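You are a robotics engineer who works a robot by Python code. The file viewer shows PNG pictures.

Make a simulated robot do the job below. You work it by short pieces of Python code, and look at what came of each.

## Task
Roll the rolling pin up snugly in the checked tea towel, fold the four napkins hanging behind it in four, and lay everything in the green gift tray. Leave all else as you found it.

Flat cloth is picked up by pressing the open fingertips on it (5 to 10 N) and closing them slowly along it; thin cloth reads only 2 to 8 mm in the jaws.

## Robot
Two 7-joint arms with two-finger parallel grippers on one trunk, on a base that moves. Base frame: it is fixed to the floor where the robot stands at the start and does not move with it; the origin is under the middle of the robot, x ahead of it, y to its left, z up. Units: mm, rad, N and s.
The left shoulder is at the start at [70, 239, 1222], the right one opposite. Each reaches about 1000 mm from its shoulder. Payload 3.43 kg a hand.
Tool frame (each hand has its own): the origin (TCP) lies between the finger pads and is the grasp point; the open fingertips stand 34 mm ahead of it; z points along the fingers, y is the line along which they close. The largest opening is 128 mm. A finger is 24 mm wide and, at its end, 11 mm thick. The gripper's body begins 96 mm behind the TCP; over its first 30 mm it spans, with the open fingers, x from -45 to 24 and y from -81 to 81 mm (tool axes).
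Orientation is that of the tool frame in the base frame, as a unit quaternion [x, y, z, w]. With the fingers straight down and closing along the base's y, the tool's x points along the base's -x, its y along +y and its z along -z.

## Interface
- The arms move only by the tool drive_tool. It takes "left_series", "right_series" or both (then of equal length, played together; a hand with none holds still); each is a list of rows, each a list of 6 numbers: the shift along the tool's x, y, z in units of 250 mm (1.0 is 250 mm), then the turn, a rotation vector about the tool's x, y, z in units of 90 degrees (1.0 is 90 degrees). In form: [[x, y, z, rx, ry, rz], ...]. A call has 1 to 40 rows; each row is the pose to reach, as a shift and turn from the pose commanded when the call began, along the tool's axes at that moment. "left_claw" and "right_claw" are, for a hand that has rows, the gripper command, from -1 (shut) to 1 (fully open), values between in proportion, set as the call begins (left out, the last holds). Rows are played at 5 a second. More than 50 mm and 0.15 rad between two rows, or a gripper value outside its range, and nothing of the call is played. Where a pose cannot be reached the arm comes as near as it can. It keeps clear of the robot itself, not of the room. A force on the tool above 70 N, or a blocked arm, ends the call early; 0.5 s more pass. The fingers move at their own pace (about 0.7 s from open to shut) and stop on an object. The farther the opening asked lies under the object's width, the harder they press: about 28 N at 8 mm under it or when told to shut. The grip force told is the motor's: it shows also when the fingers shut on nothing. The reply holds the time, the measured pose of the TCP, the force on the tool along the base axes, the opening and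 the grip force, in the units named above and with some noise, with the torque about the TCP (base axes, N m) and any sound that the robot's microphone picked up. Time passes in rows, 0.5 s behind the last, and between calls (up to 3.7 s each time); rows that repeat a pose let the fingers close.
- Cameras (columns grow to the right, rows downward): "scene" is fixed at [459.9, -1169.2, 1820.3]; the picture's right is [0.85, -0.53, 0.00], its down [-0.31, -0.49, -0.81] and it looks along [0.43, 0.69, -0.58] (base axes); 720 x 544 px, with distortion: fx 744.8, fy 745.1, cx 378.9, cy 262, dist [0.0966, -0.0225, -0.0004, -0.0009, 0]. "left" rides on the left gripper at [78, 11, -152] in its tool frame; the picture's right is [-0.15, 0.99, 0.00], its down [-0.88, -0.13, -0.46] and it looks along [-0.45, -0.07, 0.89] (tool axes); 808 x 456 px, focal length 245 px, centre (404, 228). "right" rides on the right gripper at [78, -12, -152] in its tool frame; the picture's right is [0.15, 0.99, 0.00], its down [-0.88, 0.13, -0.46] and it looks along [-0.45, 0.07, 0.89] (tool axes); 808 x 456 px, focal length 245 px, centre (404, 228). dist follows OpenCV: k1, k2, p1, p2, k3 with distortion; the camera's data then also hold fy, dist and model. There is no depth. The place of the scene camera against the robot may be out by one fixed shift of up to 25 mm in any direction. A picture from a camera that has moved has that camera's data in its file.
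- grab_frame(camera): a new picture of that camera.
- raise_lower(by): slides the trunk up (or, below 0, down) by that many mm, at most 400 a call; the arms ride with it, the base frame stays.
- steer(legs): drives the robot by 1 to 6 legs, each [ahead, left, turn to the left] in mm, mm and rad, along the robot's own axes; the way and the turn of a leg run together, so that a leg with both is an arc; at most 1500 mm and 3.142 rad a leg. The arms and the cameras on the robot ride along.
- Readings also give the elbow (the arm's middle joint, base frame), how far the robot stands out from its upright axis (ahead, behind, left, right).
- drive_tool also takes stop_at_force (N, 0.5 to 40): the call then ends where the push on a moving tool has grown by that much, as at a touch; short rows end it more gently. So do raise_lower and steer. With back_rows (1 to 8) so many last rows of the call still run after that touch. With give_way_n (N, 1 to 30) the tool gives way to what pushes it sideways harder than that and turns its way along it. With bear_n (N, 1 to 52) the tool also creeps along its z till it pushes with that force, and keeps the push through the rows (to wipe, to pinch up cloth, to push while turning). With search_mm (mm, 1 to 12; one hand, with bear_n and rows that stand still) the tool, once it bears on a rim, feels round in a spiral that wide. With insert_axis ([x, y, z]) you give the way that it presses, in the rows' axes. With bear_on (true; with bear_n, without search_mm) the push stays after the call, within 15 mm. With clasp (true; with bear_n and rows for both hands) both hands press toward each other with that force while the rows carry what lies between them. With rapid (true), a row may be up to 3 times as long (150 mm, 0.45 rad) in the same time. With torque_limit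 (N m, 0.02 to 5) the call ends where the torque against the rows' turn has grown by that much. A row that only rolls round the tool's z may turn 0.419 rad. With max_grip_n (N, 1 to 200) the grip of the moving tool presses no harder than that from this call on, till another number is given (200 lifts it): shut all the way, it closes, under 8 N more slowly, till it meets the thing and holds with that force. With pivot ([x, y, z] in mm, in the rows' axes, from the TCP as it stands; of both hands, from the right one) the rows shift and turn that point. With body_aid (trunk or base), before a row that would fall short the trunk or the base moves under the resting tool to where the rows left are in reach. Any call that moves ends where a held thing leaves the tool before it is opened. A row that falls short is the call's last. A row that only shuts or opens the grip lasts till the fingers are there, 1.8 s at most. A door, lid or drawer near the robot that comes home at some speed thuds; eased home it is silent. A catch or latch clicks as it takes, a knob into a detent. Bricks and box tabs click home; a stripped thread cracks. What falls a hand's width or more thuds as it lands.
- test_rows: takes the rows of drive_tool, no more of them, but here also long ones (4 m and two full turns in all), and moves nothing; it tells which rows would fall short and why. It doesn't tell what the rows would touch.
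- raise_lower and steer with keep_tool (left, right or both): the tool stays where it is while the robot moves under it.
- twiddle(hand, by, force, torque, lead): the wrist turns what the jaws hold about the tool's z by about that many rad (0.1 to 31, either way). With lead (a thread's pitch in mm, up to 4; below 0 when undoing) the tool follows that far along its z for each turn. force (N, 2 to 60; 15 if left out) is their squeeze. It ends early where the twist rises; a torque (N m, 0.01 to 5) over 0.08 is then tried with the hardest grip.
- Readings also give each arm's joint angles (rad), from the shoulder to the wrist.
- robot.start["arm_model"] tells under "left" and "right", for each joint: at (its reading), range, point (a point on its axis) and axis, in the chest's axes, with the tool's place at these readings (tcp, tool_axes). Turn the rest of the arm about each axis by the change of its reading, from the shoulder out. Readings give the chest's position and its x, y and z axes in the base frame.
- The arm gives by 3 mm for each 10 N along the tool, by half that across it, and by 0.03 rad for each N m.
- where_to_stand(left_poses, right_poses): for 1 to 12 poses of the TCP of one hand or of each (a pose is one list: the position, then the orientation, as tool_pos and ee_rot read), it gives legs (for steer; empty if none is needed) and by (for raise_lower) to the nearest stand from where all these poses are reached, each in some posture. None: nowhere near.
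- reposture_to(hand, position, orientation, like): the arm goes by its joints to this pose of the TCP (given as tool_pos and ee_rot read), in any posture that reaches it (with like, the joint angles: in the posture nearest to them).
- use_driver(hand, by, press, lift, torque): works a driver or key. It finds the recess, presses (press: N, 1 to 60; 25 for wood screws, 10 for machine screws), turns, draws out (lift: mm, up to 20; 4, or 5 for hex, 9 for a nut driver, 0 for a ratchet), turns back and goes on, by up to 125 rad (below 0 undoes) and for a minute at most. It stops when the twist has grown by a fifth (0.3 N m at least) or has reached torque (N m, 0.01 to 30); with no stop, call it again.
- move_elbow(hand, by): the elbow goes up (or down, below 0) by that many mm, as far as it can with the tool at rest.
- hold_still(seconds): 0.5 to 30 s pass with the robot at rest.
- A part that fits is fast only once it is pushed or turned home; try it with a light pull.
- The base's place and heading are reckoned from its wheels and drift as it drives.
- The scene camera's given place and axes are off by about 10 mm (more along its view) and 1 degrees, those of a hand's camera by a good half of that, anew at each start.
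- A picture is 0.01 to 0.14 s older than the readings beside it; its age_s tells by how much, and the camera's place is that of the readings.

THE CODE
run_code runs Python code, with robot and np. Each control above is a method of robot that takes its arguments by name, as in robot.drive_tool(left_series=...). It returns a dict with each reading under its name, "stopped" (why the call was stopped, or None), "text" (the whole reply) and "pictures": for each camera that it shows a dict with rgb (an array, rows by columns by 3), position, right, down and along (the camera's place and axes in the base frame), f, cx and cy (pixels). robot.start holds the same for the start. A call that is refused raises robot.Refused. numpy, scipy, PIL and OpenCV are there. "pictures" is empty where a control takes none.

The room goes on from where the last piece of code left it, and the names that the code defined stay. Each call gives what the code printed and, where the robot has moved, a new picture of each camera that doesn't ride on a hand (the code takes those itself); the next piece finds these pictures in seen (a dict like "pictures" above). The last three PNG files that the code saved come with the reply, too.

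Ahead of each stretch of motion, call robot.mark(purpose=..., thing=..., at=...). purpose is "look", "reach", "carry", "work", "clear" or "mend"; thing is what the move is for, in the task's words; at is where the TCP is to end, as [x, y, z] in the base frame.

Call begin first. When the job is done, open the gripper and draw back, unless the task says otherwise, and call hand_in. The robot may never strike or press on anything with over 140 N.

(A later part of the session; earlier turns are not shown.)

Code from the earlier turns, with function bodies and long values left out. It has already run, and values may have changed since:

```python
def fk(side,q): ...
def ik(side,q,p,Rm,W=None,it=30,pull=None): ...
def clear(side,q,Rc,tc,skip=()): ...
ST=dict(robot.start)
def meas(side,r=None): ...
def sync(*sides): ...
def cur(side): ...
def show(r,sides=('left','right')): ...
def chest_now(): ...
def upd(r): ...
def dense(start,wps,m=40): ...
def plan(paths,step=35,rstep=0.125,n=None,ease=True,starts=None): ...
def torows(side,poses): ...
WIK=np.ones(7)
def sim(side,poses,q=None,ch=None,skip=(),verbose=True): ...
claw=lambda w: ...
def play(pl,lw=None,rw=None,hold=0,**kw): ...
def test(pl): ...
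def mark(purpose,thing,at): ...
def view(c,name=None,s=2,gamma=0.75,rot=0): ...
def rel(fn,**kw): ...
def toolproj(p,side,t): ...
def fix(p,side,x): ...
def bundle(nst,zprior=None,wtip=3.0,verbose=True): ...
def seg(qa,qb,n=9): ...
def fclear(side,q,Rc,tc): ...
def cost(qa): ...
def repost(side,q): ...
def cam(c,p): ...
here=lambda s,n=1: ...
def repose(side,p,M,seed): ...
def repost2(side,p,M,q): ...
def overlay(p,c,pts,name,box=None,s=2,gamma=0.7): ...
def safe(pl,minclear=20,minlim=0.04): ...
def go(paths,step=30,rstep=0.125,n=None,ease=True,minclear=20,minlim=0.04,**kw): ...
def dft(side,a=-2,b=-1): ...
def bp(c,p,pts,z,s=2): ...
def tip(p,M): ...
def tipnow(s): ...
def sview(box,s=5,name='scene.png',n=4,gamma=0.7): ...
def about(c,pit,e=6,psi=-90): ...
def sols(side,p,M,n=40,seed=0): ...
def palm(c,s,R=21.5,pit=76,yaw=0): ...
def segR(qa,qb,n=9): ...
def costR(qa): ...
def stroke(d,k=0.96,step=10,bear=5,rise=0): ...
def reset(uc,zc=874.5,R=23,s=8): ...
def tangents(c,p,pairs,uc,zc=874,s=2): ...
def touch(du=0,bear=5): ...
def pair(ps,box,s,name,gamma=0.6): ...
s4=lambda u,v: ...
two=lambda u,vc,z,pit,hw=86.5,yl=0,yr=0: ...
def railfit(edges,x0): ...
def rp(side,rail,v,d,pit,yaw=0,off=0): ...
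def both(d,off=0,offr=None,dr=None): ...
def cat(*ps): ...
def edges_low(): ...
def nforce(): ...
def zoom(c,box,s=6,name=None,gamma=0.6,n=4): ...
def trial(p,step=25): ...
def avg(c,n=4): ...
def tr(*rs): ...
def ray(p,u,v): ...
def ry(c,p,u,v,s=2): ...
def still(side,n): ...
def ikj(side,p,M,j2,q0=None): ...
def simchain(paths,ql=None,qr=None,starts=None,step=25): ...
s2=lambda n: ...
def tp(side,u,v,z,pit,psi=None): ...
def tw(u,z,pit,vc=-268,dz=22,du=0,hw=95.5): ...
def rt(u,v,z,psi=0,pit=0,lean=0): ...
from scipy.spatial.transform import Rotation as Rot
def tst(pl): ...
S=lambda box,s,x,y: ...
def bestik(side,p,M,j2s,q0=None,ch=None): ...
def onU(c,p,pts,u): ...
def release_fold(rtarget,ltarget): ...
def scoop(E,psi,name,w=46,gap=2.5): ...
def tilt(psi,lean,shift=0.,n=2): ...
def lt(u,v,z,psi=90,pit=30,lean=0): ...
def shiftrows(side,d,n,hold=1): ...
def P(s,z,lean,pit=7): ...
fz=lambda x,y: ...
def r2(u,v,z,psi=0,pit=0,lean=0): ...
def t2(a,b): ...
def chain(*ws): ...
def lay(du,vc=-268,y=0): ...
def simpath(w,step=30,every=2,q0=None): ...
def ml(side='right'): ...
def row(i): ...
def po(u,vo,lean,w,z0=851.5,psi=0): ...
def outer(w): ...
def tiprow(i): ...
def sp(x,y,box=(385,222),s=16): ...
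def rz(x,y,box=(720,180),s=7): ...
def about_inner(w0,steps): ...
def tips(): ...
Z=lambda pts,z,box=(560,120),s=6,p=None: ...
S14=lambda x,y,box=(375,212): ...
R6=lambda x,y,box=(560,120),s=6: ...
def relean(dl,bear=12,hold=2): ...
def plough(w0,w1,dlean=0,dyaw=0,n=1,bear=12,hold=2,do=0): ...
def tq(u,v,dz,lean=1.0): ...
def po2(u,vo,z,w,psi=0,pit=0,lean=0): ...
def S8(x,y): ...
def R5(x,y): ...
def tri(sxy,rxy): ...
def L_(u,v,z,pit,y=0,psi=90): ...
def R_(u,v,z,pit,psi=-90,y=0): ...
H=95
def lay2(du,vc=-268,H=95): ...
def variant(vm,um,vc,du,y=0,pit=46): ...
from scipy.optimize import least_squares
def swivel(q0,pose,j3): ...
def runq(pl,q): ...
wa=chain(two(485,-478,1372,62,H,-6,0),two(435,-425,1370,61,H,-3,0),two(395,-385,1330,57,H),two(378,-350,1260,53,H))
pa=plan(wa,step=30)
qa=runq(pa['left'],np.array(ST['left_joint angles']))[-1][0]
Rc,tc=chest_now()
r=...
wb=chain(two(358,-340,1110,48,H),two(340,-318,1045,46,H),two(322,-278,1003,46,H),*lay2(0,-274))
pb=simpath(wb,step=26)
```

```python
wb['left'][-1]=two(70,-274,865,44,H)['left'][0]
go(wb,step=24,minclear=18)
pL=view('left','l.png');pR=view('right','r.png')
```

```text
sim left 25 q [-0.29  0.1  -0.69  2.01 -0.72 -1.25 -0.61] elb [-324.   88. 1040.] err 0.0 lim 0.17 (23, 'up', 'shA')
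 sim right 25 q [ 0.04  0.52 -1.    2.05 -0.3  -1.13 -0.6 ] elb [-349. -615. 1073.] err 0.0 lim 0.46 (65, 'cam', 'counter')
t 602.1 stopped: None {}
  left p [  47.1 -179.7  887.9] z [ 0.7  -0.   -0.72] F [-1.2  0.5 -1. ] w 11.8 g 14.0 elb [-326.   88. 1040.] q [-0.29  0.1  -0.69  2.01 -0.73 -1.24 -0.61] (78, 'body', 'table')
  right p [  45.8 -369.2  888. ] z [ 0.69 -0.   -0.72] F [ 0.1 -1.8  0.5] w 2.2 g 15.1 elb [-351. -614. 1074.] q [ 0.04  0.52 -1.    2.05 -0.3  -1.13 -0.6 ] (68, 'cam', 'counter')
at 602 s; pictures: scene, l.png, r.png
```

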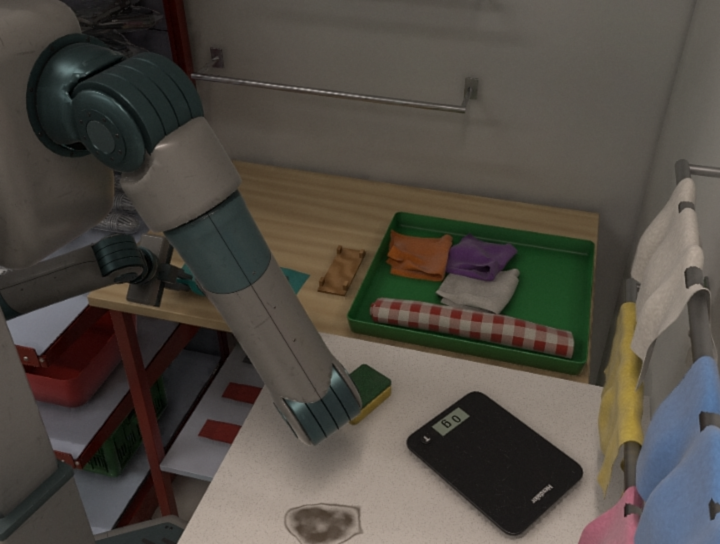

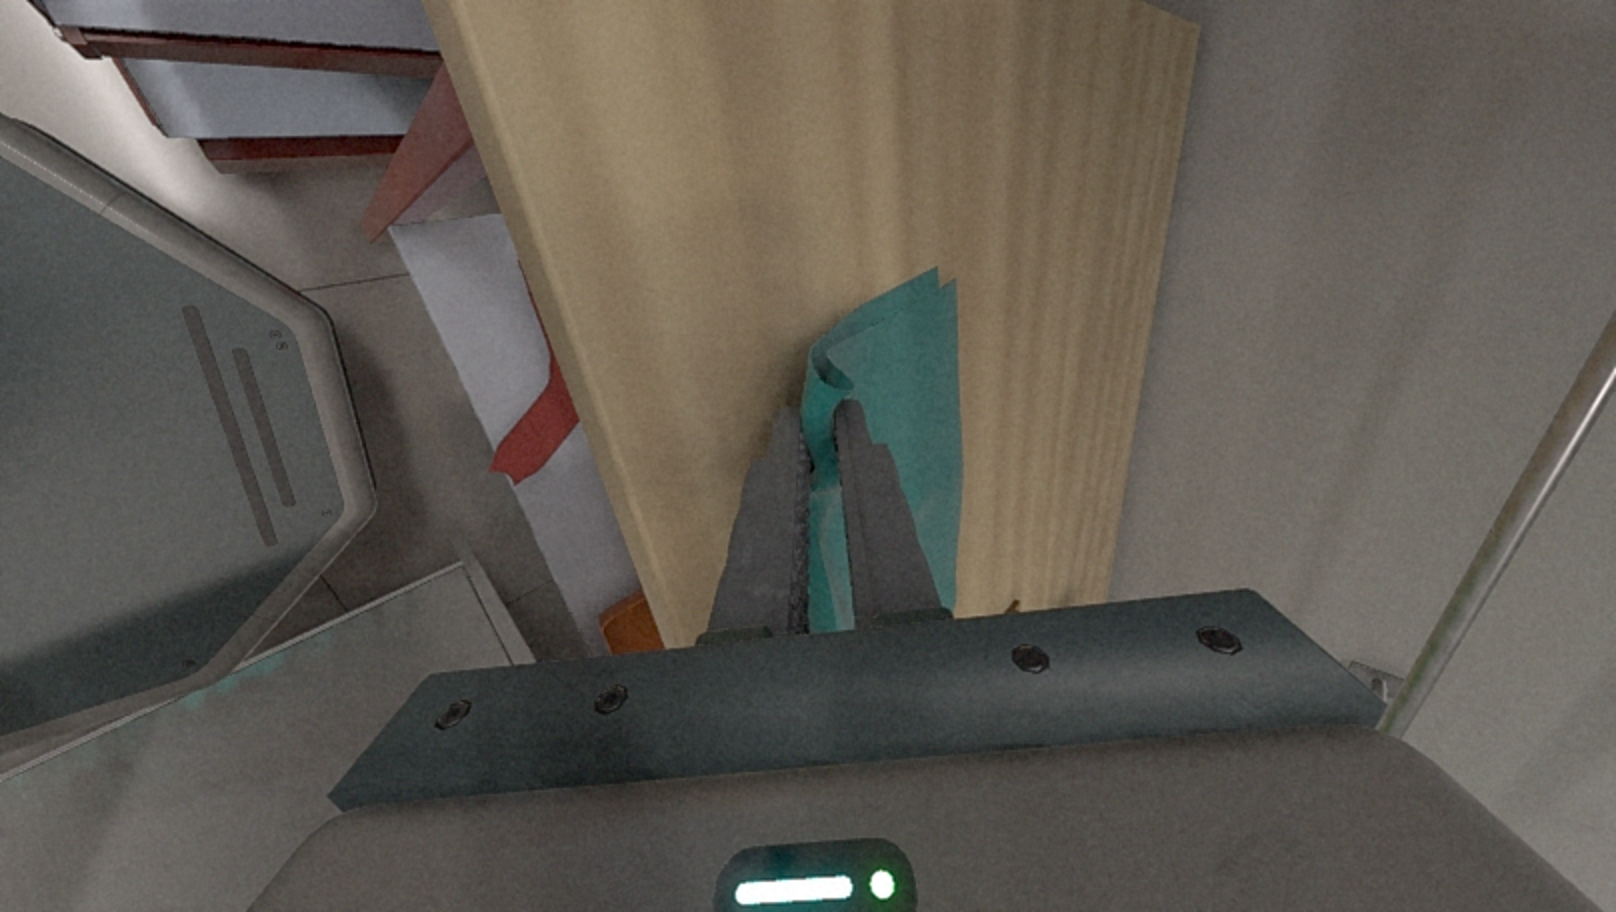

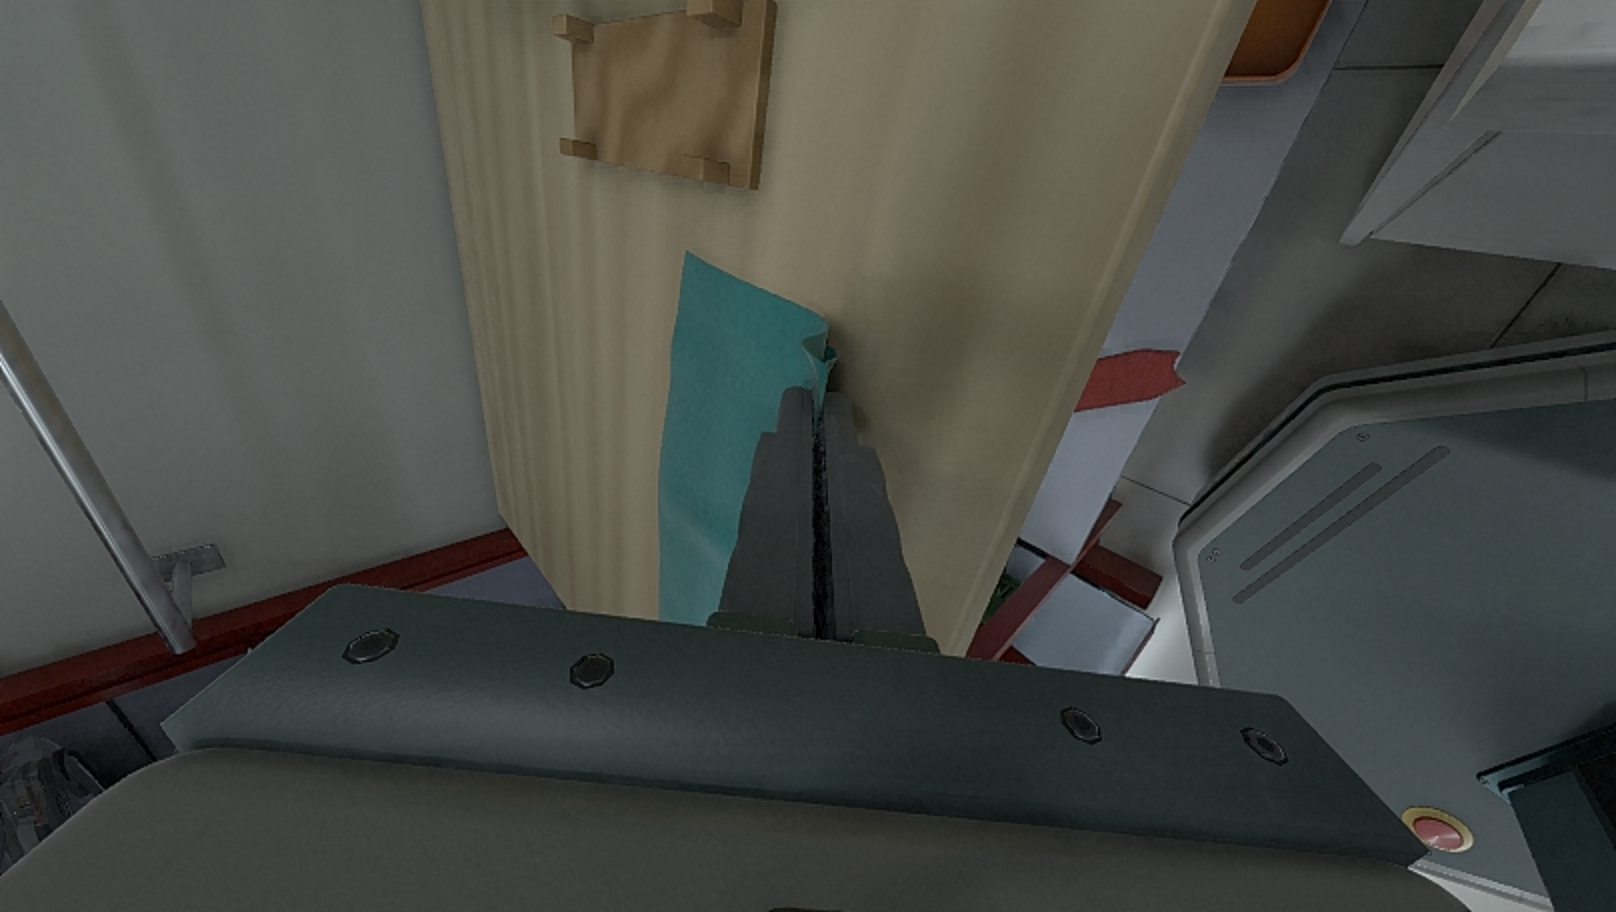

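```python
pL_,ML=cur('left');pR_,MR=cur('right')
a={'left':[(pL_-ML[:,2]*22+np.array([-6,0,3]),ML)],'right':[(pR_-MR[:,2]*22+np.array([-6,0,3]),MR)]}
p1=plan(a,step=6)
for s in p1: p1[s]=[cur(s)]+list(p1[s])
b={'left':[lt(45,-160,905,90,42),lt(45,-130,918,90,41),lt(45,-105,928,90,40)],
   'right':[rt(62,-366,908,-80,34,0),rt(92,-325,918,-42,14,0),rt(118,-274,905,0,0,0)]}
p2=plan(b,step=24,starts={s:p1[s][-1] for s in p1})
print(safe({s:p1[s]+p2[s] for s in p1},18,0.02))
```

```text
sim left 23 q [-0.36  0.21 -0.62  2.33 -0.56 -1.43 -0.77] elb [-342.  144. 1053.] err 0.0 lim 0.19 (75, 'cam', 'shA')
 sim right 23 q [ 0.8   0.25 -1.34  1.69  0.84 -1.65 -2.05] elb [ -59. -562. 1170.] err 0.0 lim 0.32 (65, 'cam', 'counter')
True
at 602 s; pictures: scene
```

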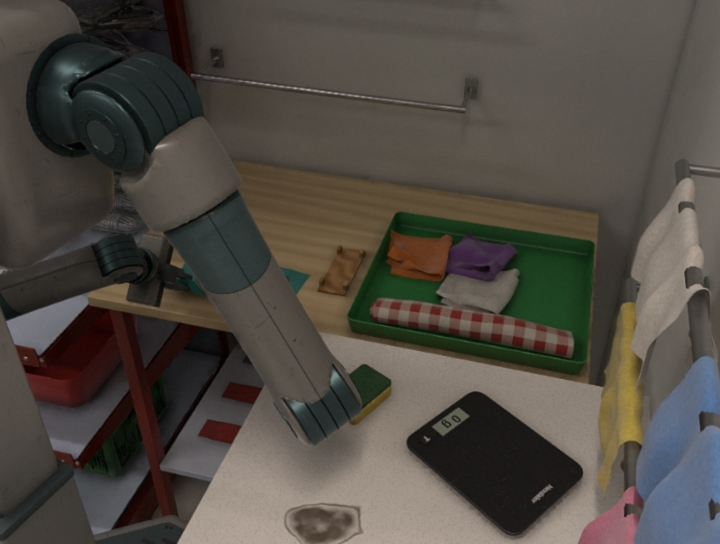

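```python
mark('clear','teal napkin',rt(118,-274,905)[0])
play(p1,lw=20,rw=16,max_grip_n=200)
mark('reach','teal napkin',rt(118,-274,852)[0])
go(b,step=24,lw=30,rw=44,minlim=0.02)
pR=view('right','r.png');pL=view('left','l.png')
```

```text
t 604.3 stopped: None {}
  left p [  26.  -180.9  906.7] z [ 0.7  -0.   -0.72] F [-1.  -0.2 -0.8] w 19.7 g 0.1 elb [-343.   88. 1045.] q [-0.33  0.09 -0.72  2.07 -0.76 -1.28 -0.63] (106, 'body', 'table')
  right p [  24.2 -368.9  907.2] z [ 0.69  0.   -0.72] F [-0.1 -1.9  0.3] w 16.2 g 0.0 elb [-366. -620. 1078.] q [ 0.01  0.55 -1.    2.14 -0.32 -1.18 -0.61] (87, 'body', 'counter')
 sim left 16 q [-0.37  0.21 -0.62  2.33 -0.56 -1.43 -0.77] elb [-342.  144. 1053.] err 0.0 lim 0.19 (75, 'cam', 'shA')
 sim right 16 q [ 0.8   0.25 -1.34  1.69  0.84 -1.65 -2.05] elb [ -59. -562. 1170.] err 0.0 lim 0.32 (89, 'body', 'counter')
t 608.8 stopped: None {}
  left p [  24.5 -106.9  951.8] z [ 0.64 -0.   -0.76] F [-1.3 -0.1 -1.2] w 29.8 g 0.0 elb [-344.  144. 1056.] q [-0.38  0.21 -0.62  2.32 -0.58 -1.41 -0.76] (77, 'cam', 'shA')
  right p [ 117.7 -274.5  938.6] z [-0. -0. -1.] F [-0.  -0.9  0.7] w 44.2 g 0.1 elb [ -60. -563. 1166.] q [ 0.79  0.25 -1.33  1.71  0.82 -1.67 -2.05] (168, 'body', 'table')
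at 609 s; pictures: scene, r.png, l.png
```

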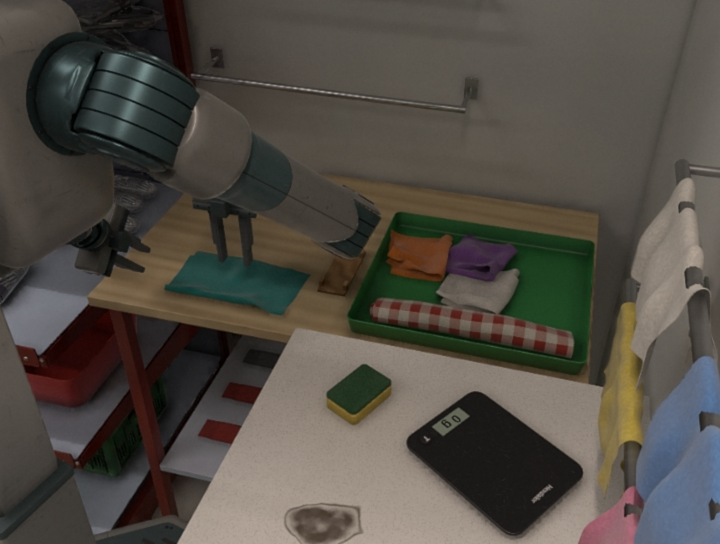

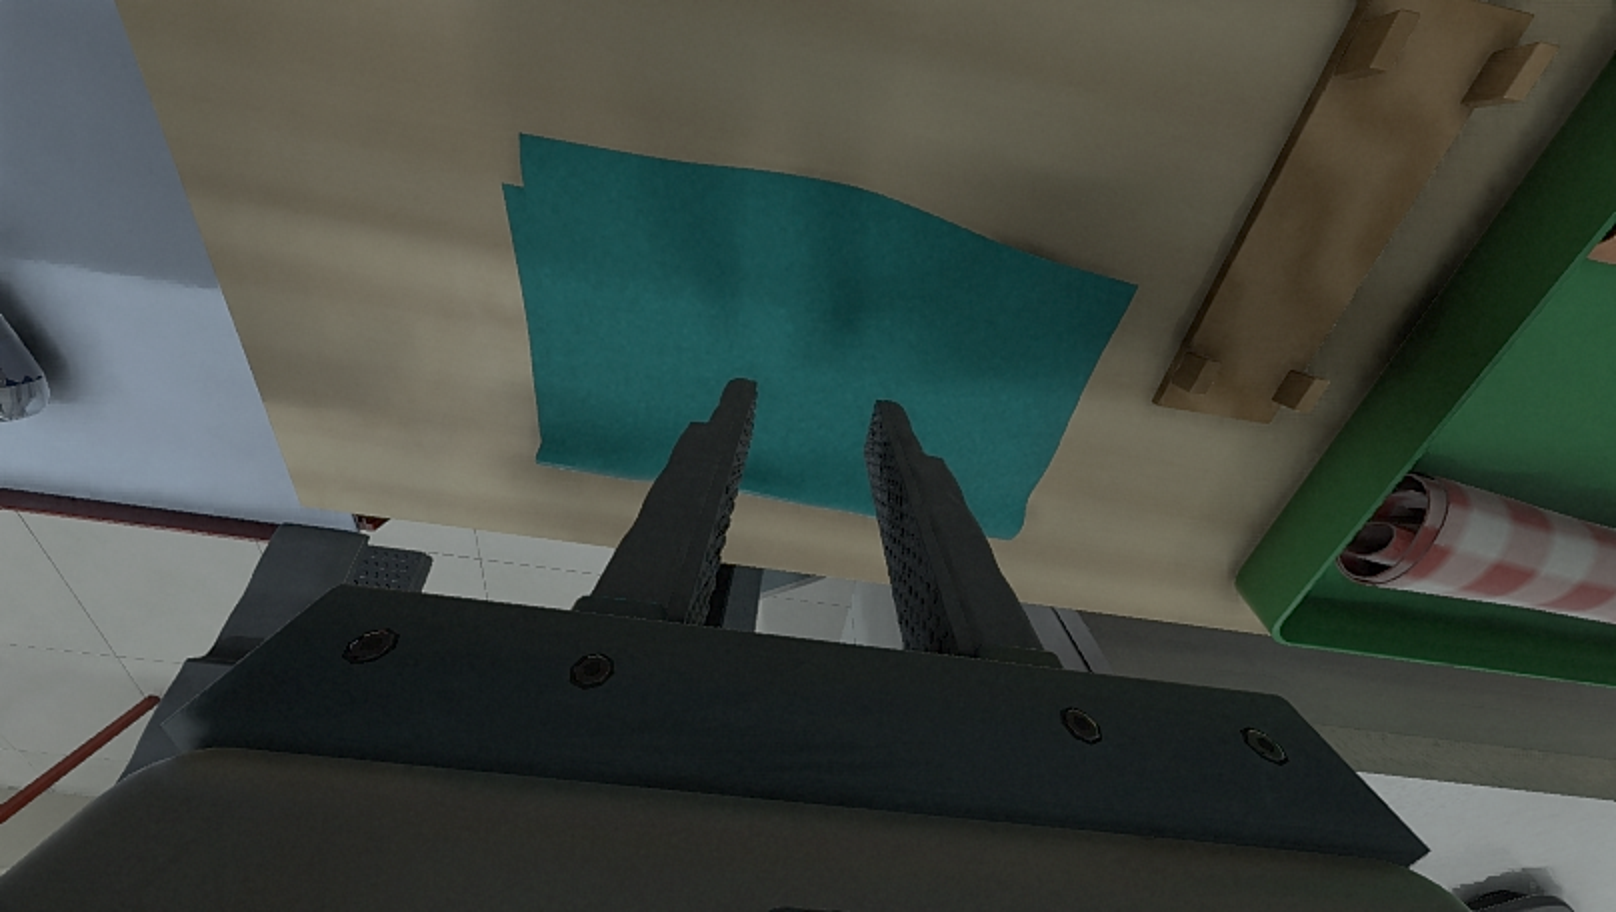

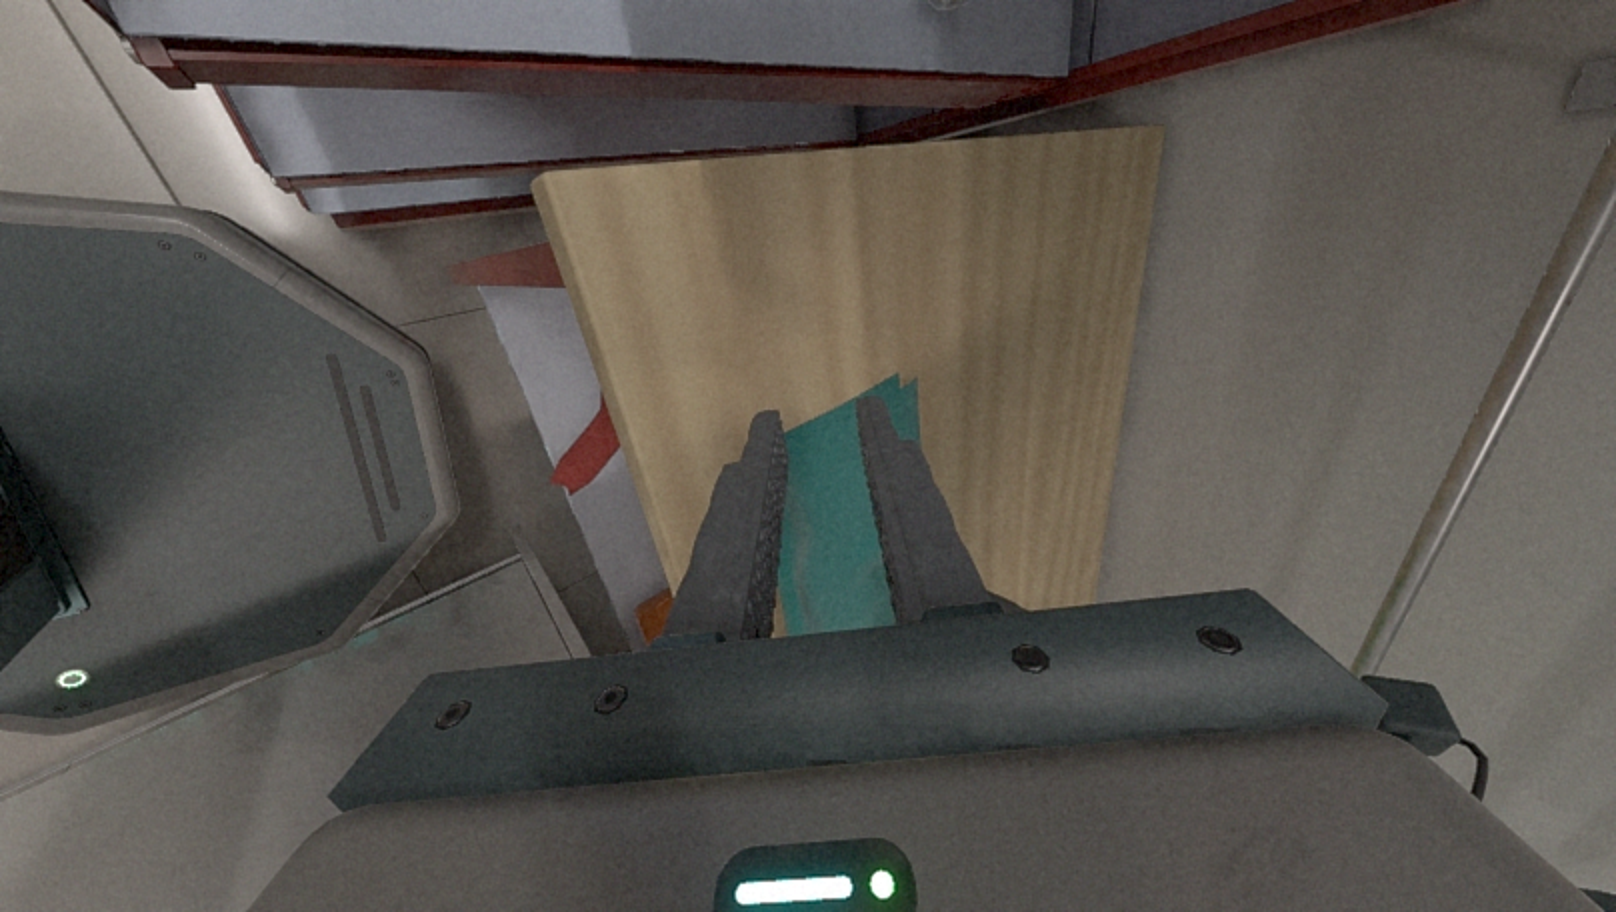

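```python
print(bp('right',pR,[(520,133),(502,183),(524,187),(537,461),(541,440),(1138,286),(1015,538),(1030,495),(1085,390),(527,320),(845,184),(690,162),(1000,242),(800,501)],851))
pz=zoom('right',(460,100,1180,580),s=4,name='rz.png',gamma=0.9)
ps=sview((150,225,330,325),s=8,name='scene.png')
```

```text
[[ 198.1 -144.5  851. ]
 [ 179.1 -135.2  851. ]
 [ 179.1 -144.1  851. ]
 [  48.1 -137.3  851. ]
 [  61.2 -140.5  851. ]
 [ 182.1 -412.1  851. ]
 [  40.7 -405.9  851. ]
 [  69.8 -403.9  851. ]
 [ 132.1 -408.8  851. ]
 [ 123.5 -139.7  851. ]
 [ 200.9 -275.1  851. ]
 [ 198.7 -211.6  851. ]
 [ 189.8 -345.3  851. ]
 [  45.7 -279.7  851. ]]
at 609 s; pictures: rz.png, scene.png
```

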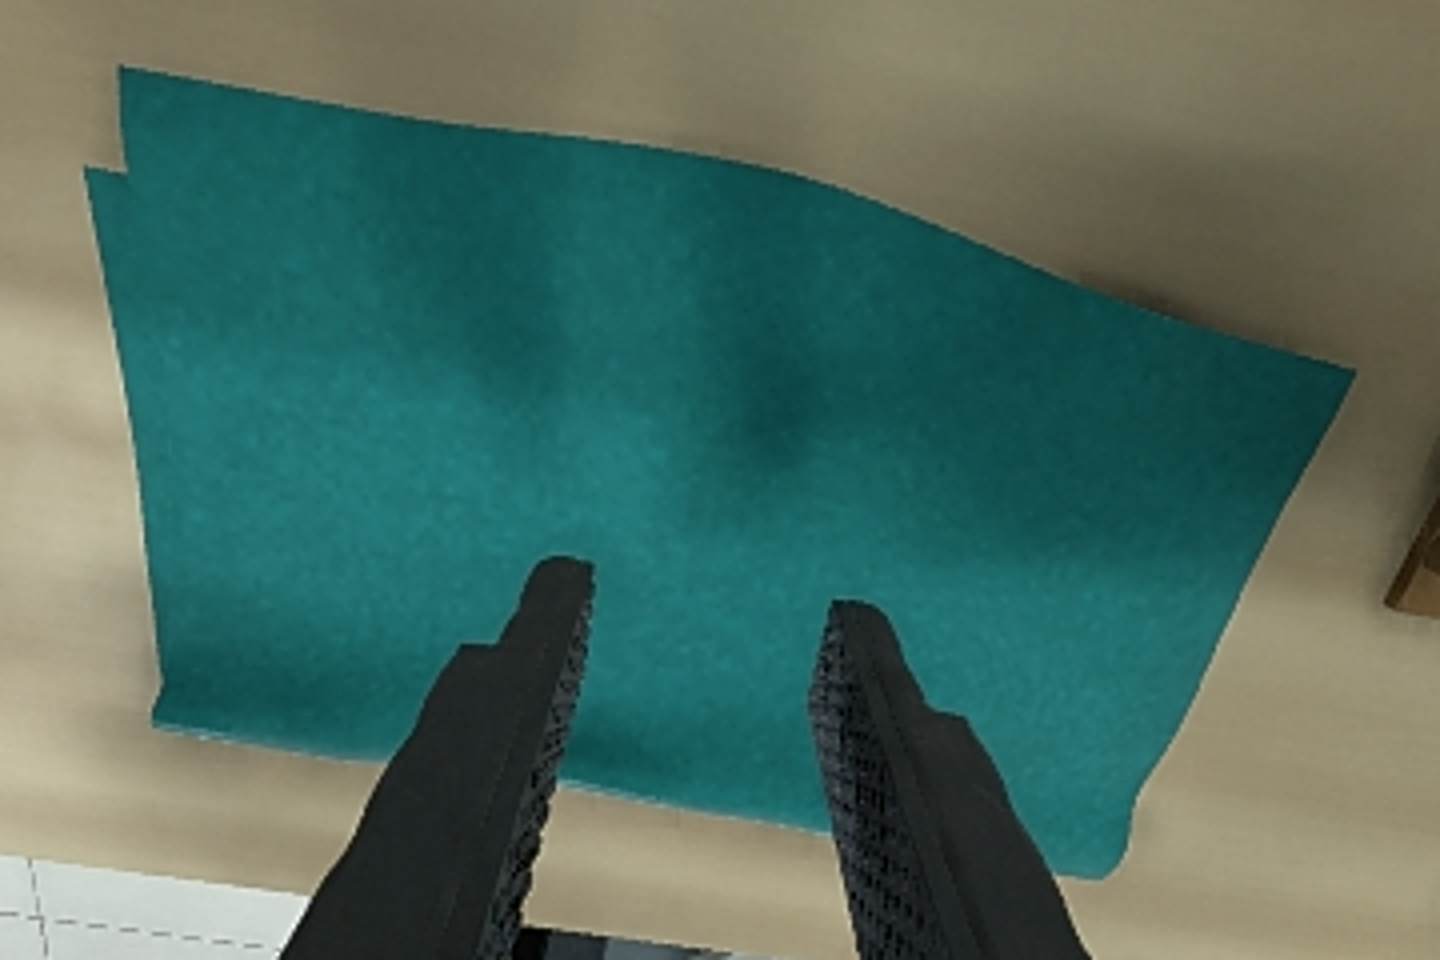

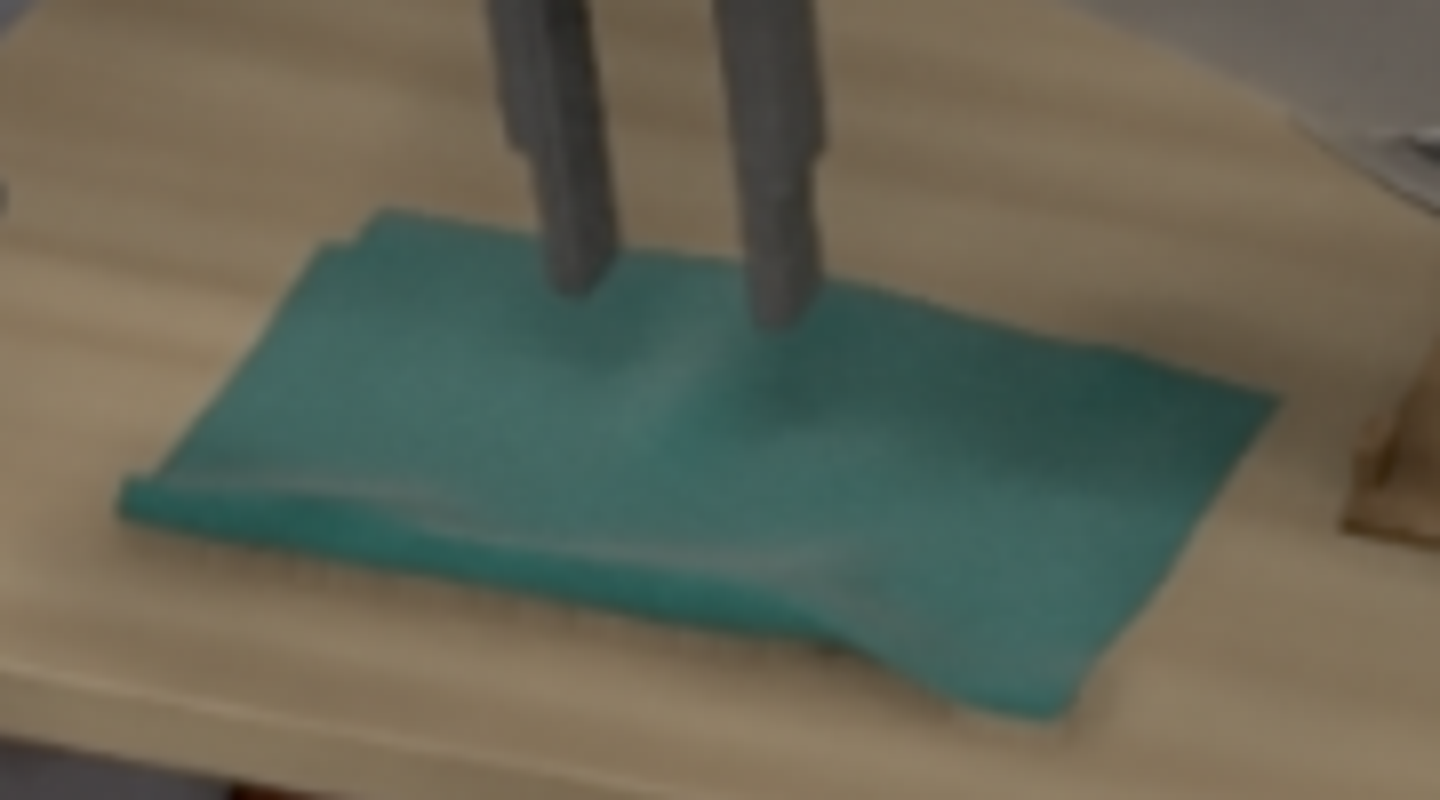

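```python
mark('reach','teal napkin',rt(108,-273.5,852)[0])
go({'right':[rt(108,-273.5,857,0,0,-0.5)]},step=12,rw=100,minclear=0)
play(still('right',3),bear_n=10)
tips();ml()
pz=zoom('right',(360,60,1300,660),s=3,name='rz.png',gamma=0.8)
```

```text
sim right 6 q [ 0.74  0.24 -1.36  1.62  0.77 -1.58 -2.08] elb [ -76. -554. 1151.] err 0.0 lim 0.36 (119, 'body', 'table')
t 610.6 stopped: None {}
  right p [ 107.4 -273.6  890.4] z [-0.01 -0.01 -1.  ] F [ 0.4 -0.1  1.2] w 99.7 g 0.0 elb [ -74. -556. 1150.] q [ 0.74  0.24 -1.37  1.63  0.77 -1.58 -2.07] (120, 'body', 'table')
t 611.5 stopped: None {}
  right p [ 108.  -272.7  885.6] z [-0. -0. -1.] F [-0.9 -1.9  7.5] w 99.5 g 0.0 elb [ -75. -555. 1149.] q [ 0.74  0.24 -1.37  1.62  0.76 -1.57 -2.08] (116, 'body', 'table')
outer [ 108.2 -326.6  851.8] inner [ 107.8 -219.1  851.4]
F [-0.9 -1.9  7.5] Tx 0.349 CoP 55.1
meas lean -0.21 pitch -0.08
at 612 s; pictures: scene, rz.png
```

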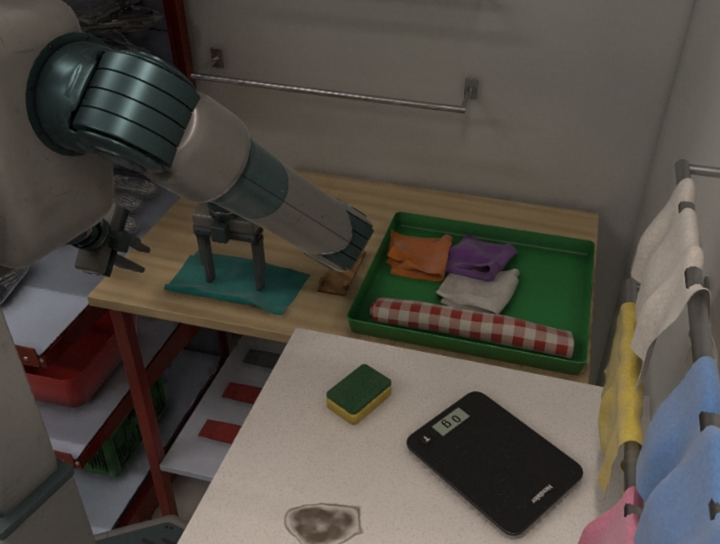

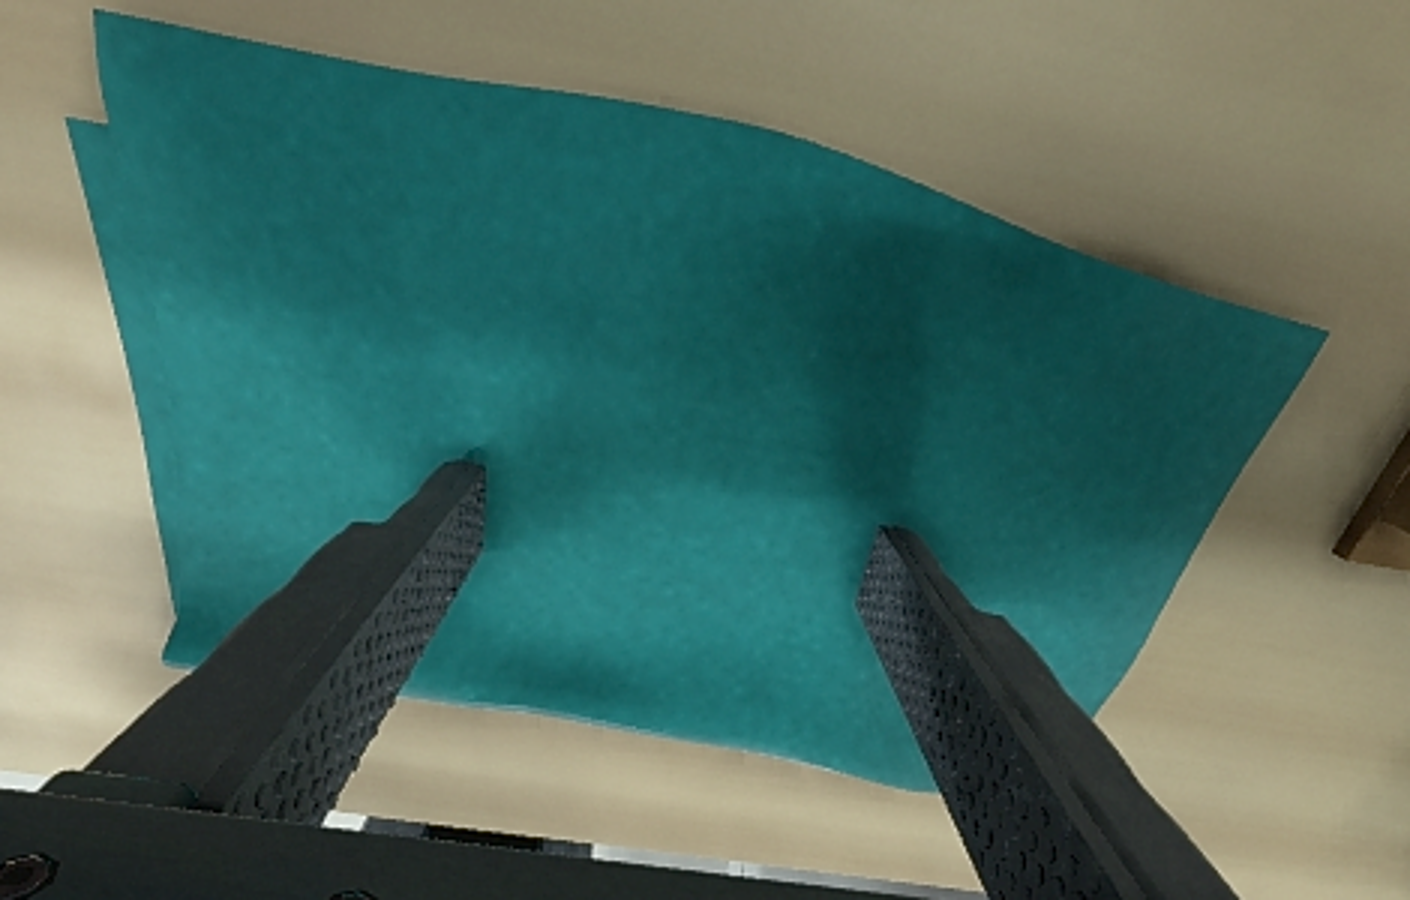

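```python
dft('right');row(-2);row(-1)
```

```text
right dF [-1.3 -1.8  6.3] dT [ 0.33  -0.099  0.03 ] centre of pressure u,v 22.6 62.2
-2 0 [ 107.4 -273.6  890.4] lean -0.6 pit -0.36 psi 0.0 F [ 0.4 -0.1  1.2] T [0.019 0.05  0.01 ] w 99.7 g 0.0
-1 0 [ 108.  -272.7  885.6] lean -0.21 pit -0.08 psi 0.0 F [-0.9 -1.9  7.5] T [ 0.349 -0.049  0.04 ] w 99.5 g 0.0
at 612 s; pictures: none, as the robot has not moved
```

```python
play(about_inner(100,[(100,0.8)]),hold=2,bear_n=11)
dft('right',-3,-1);row(-1)
```

```text
t 612.5 stopped: None {}
  right p [ 107.9 -273.   885.4] z [ 0.  0. -1.] F [-0.2 -0.9 10.7] w 99.5 g 0.1 elb [ -76. -556. 1149.] q [ 0.74  0.24 -1.37  1.62  0.76 -1.56 -2.08] (116, 'body', 'table')
right dF [-0.6 -0.8  9.5] dT [-0.033 -0.065 -0.04 ] centre of pressure u,v 9.0 -0.6
-1 0 [ 107.9 -273.   885.4] lean 0.0 pit 0.0 psi 0.0 F [-0.2 -0.9 10.7] T [-0.014 -0.015 -0.03 ] w 99.5 g 0.1
at 612 s; pictures: scene
```

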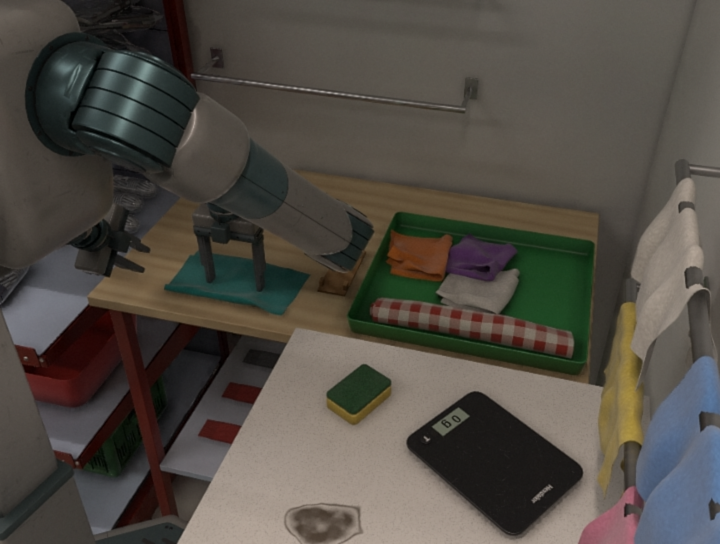

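```python
mark('work','teal napkin',rt(108,-273,852)[0])
play(still('right',3),rw=72,bear_n=10,max_grip_n=40)
row(-1)
pz=zoom('right',(360,60,1300,660),s=3,name='rz.png',gamma=0.8)
ps=sview((150,225,330,325),s=8,name='scene.png')
pl_=zoom('left',(700,300,1100,660),s=6,name='lz.png',gamma=0.8)
```

```text
t 613.8 stopped: None {}
  right p [ 108.2 -273.1  885.4] z [ 0.  0. -1.] F [ 0.1 -0.1 10.1] w 70.6 g 0.7 elb [ -77. -557. 1149.] q [ 0.74  0.25 -1.37  1.62  0.76 -1.56 -2.08] (116, 'body', 'table')
-1 0 [ 108.2 -273.1  885.4] lean 0.02 pit 0.25 psi 0.0 F [ 0.1 -0.1 10.1] T [-0.037  0.034  0.01 ] w 70.6 g 0.7
at 614 s; pictures: scene, rz.png, scene.png, lz.png
```

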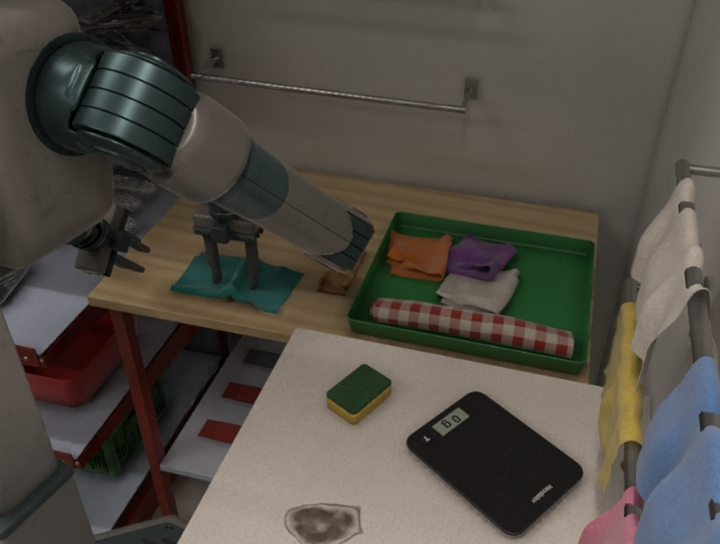

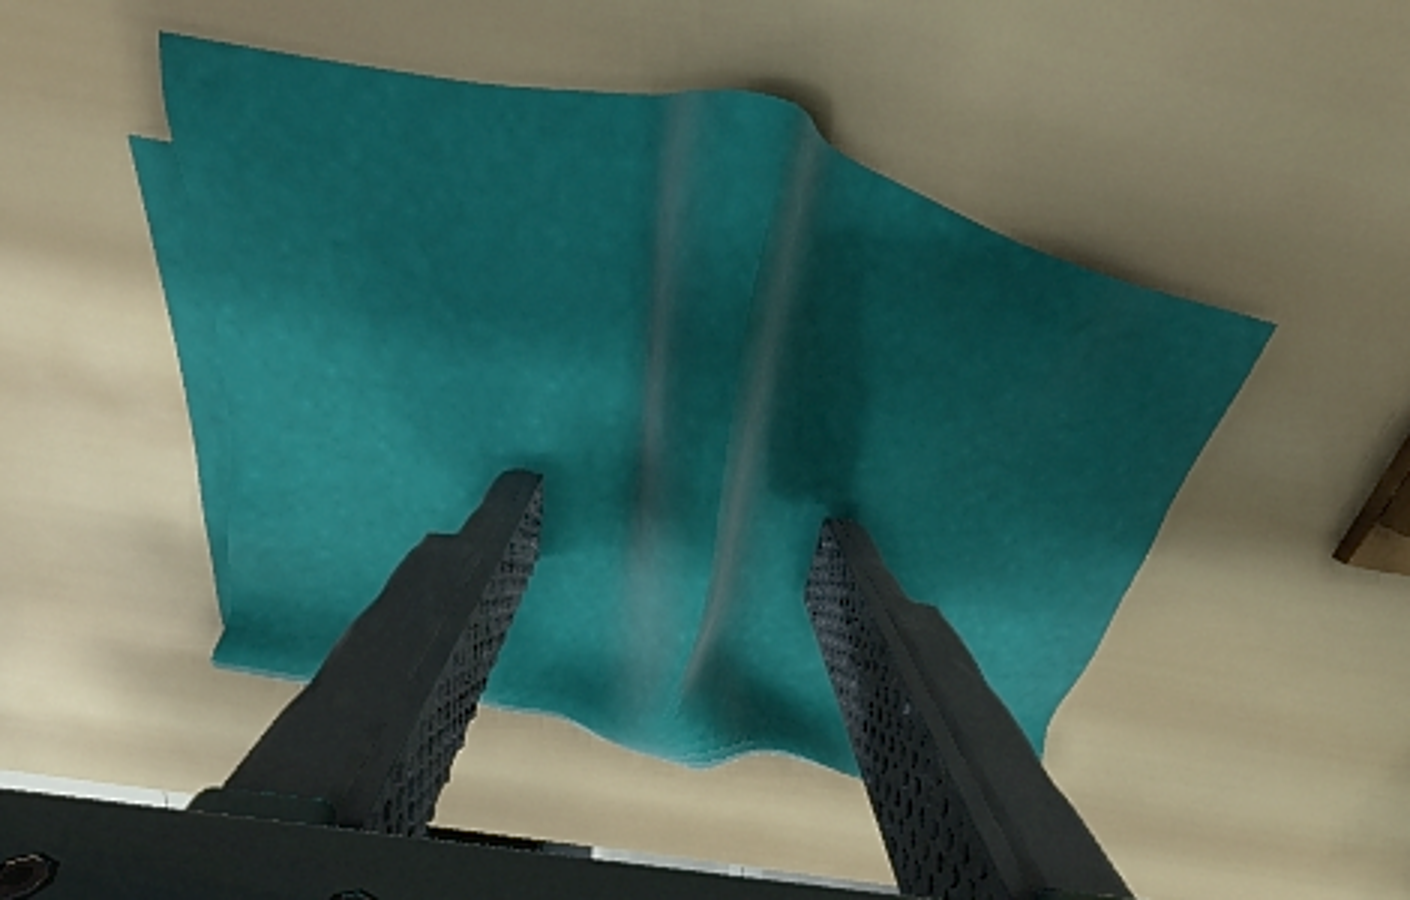

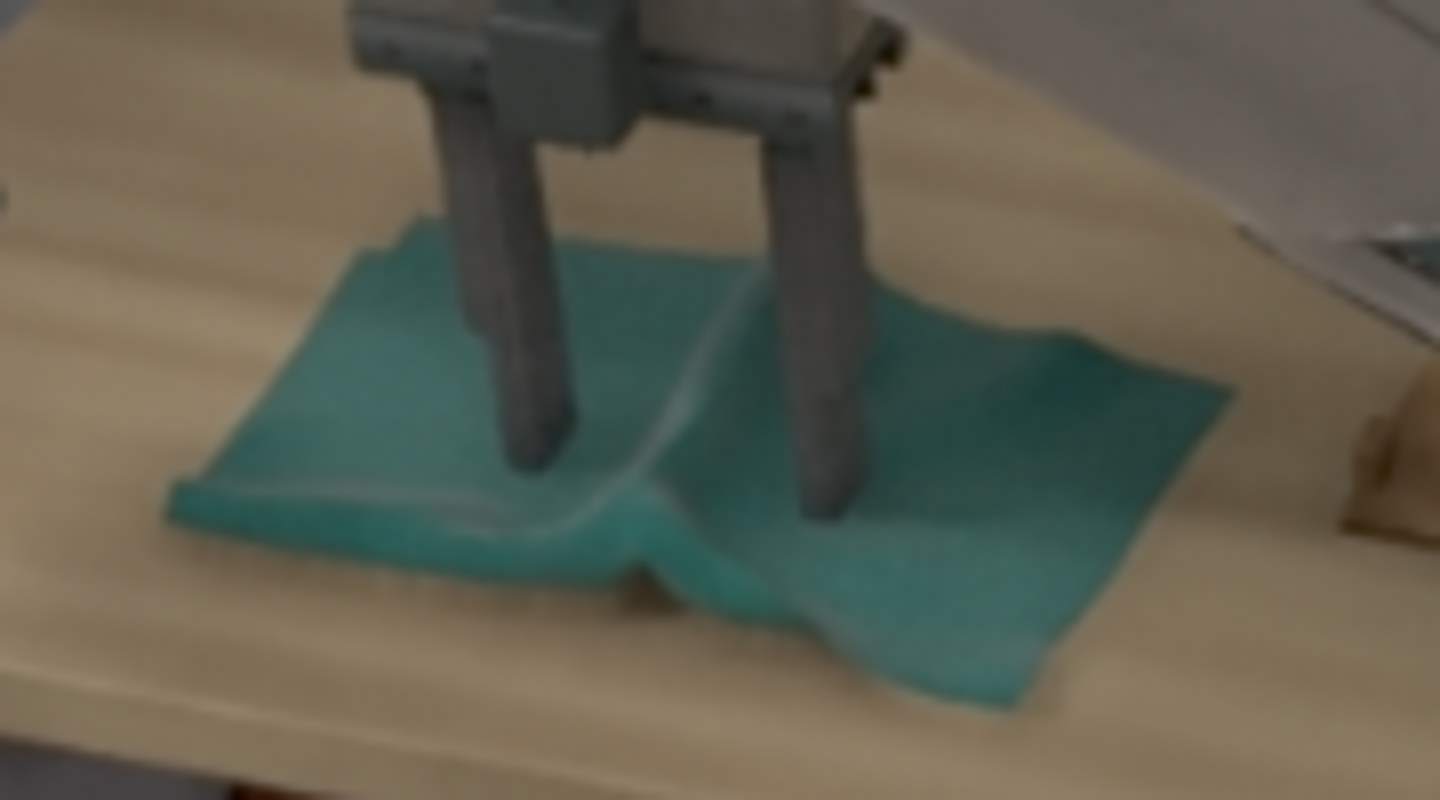

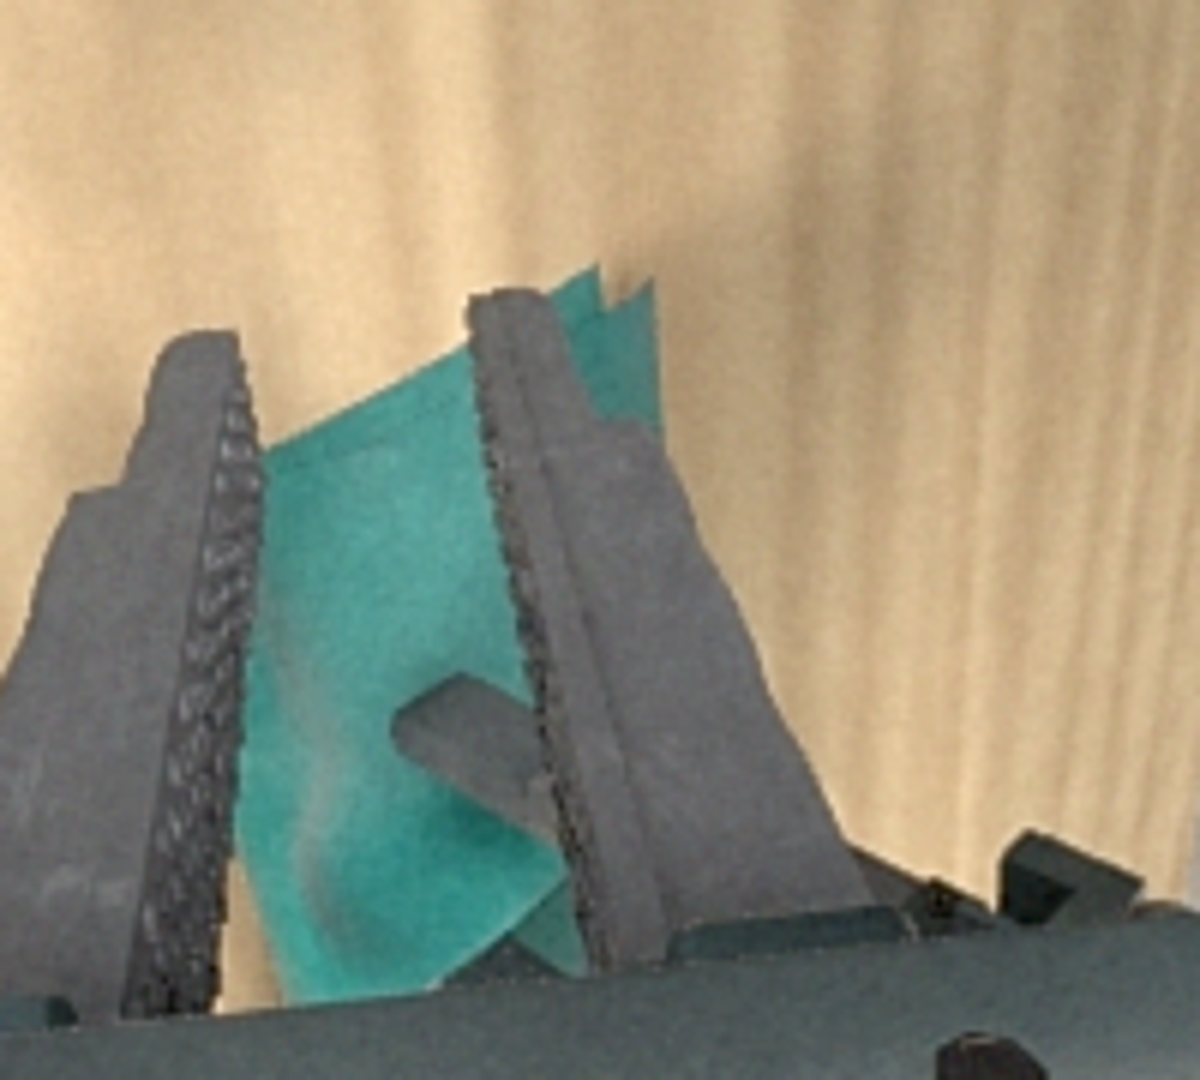

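```python
play(still('right',6),rw=0,bear_n=10,max_grip_n=40)
row(-1)
pz=zoom('right',(460,60,1200,660),s=4,name='rz.png',gamma=0.8)
ps=sview((150,215,330,325),s=8,name='scene.png')
```

```text
t 616.6 stopped: None {}
  right p [ 108.2 -273.1  885.4] z [ 0.  0. -1.] F [ 0.  -0.4  9.7] w 12.0 g 27.0 elb [ -76. -558. 1149.] q [ 0.74  0.25 -1.37  1.62  0.76 -1.56 -2.08] (115, 'body', 'table')
-1 0 [ 108.2 -273.1  885.4] lean 0.07 pit 0.15 psi 0.0 F [ 0.  -0.4  9.7] T [-0.025  0.077  0.   ] w 12.0 g 27.0
at 617 s; pictures: scene, rz.png, scene.png
```

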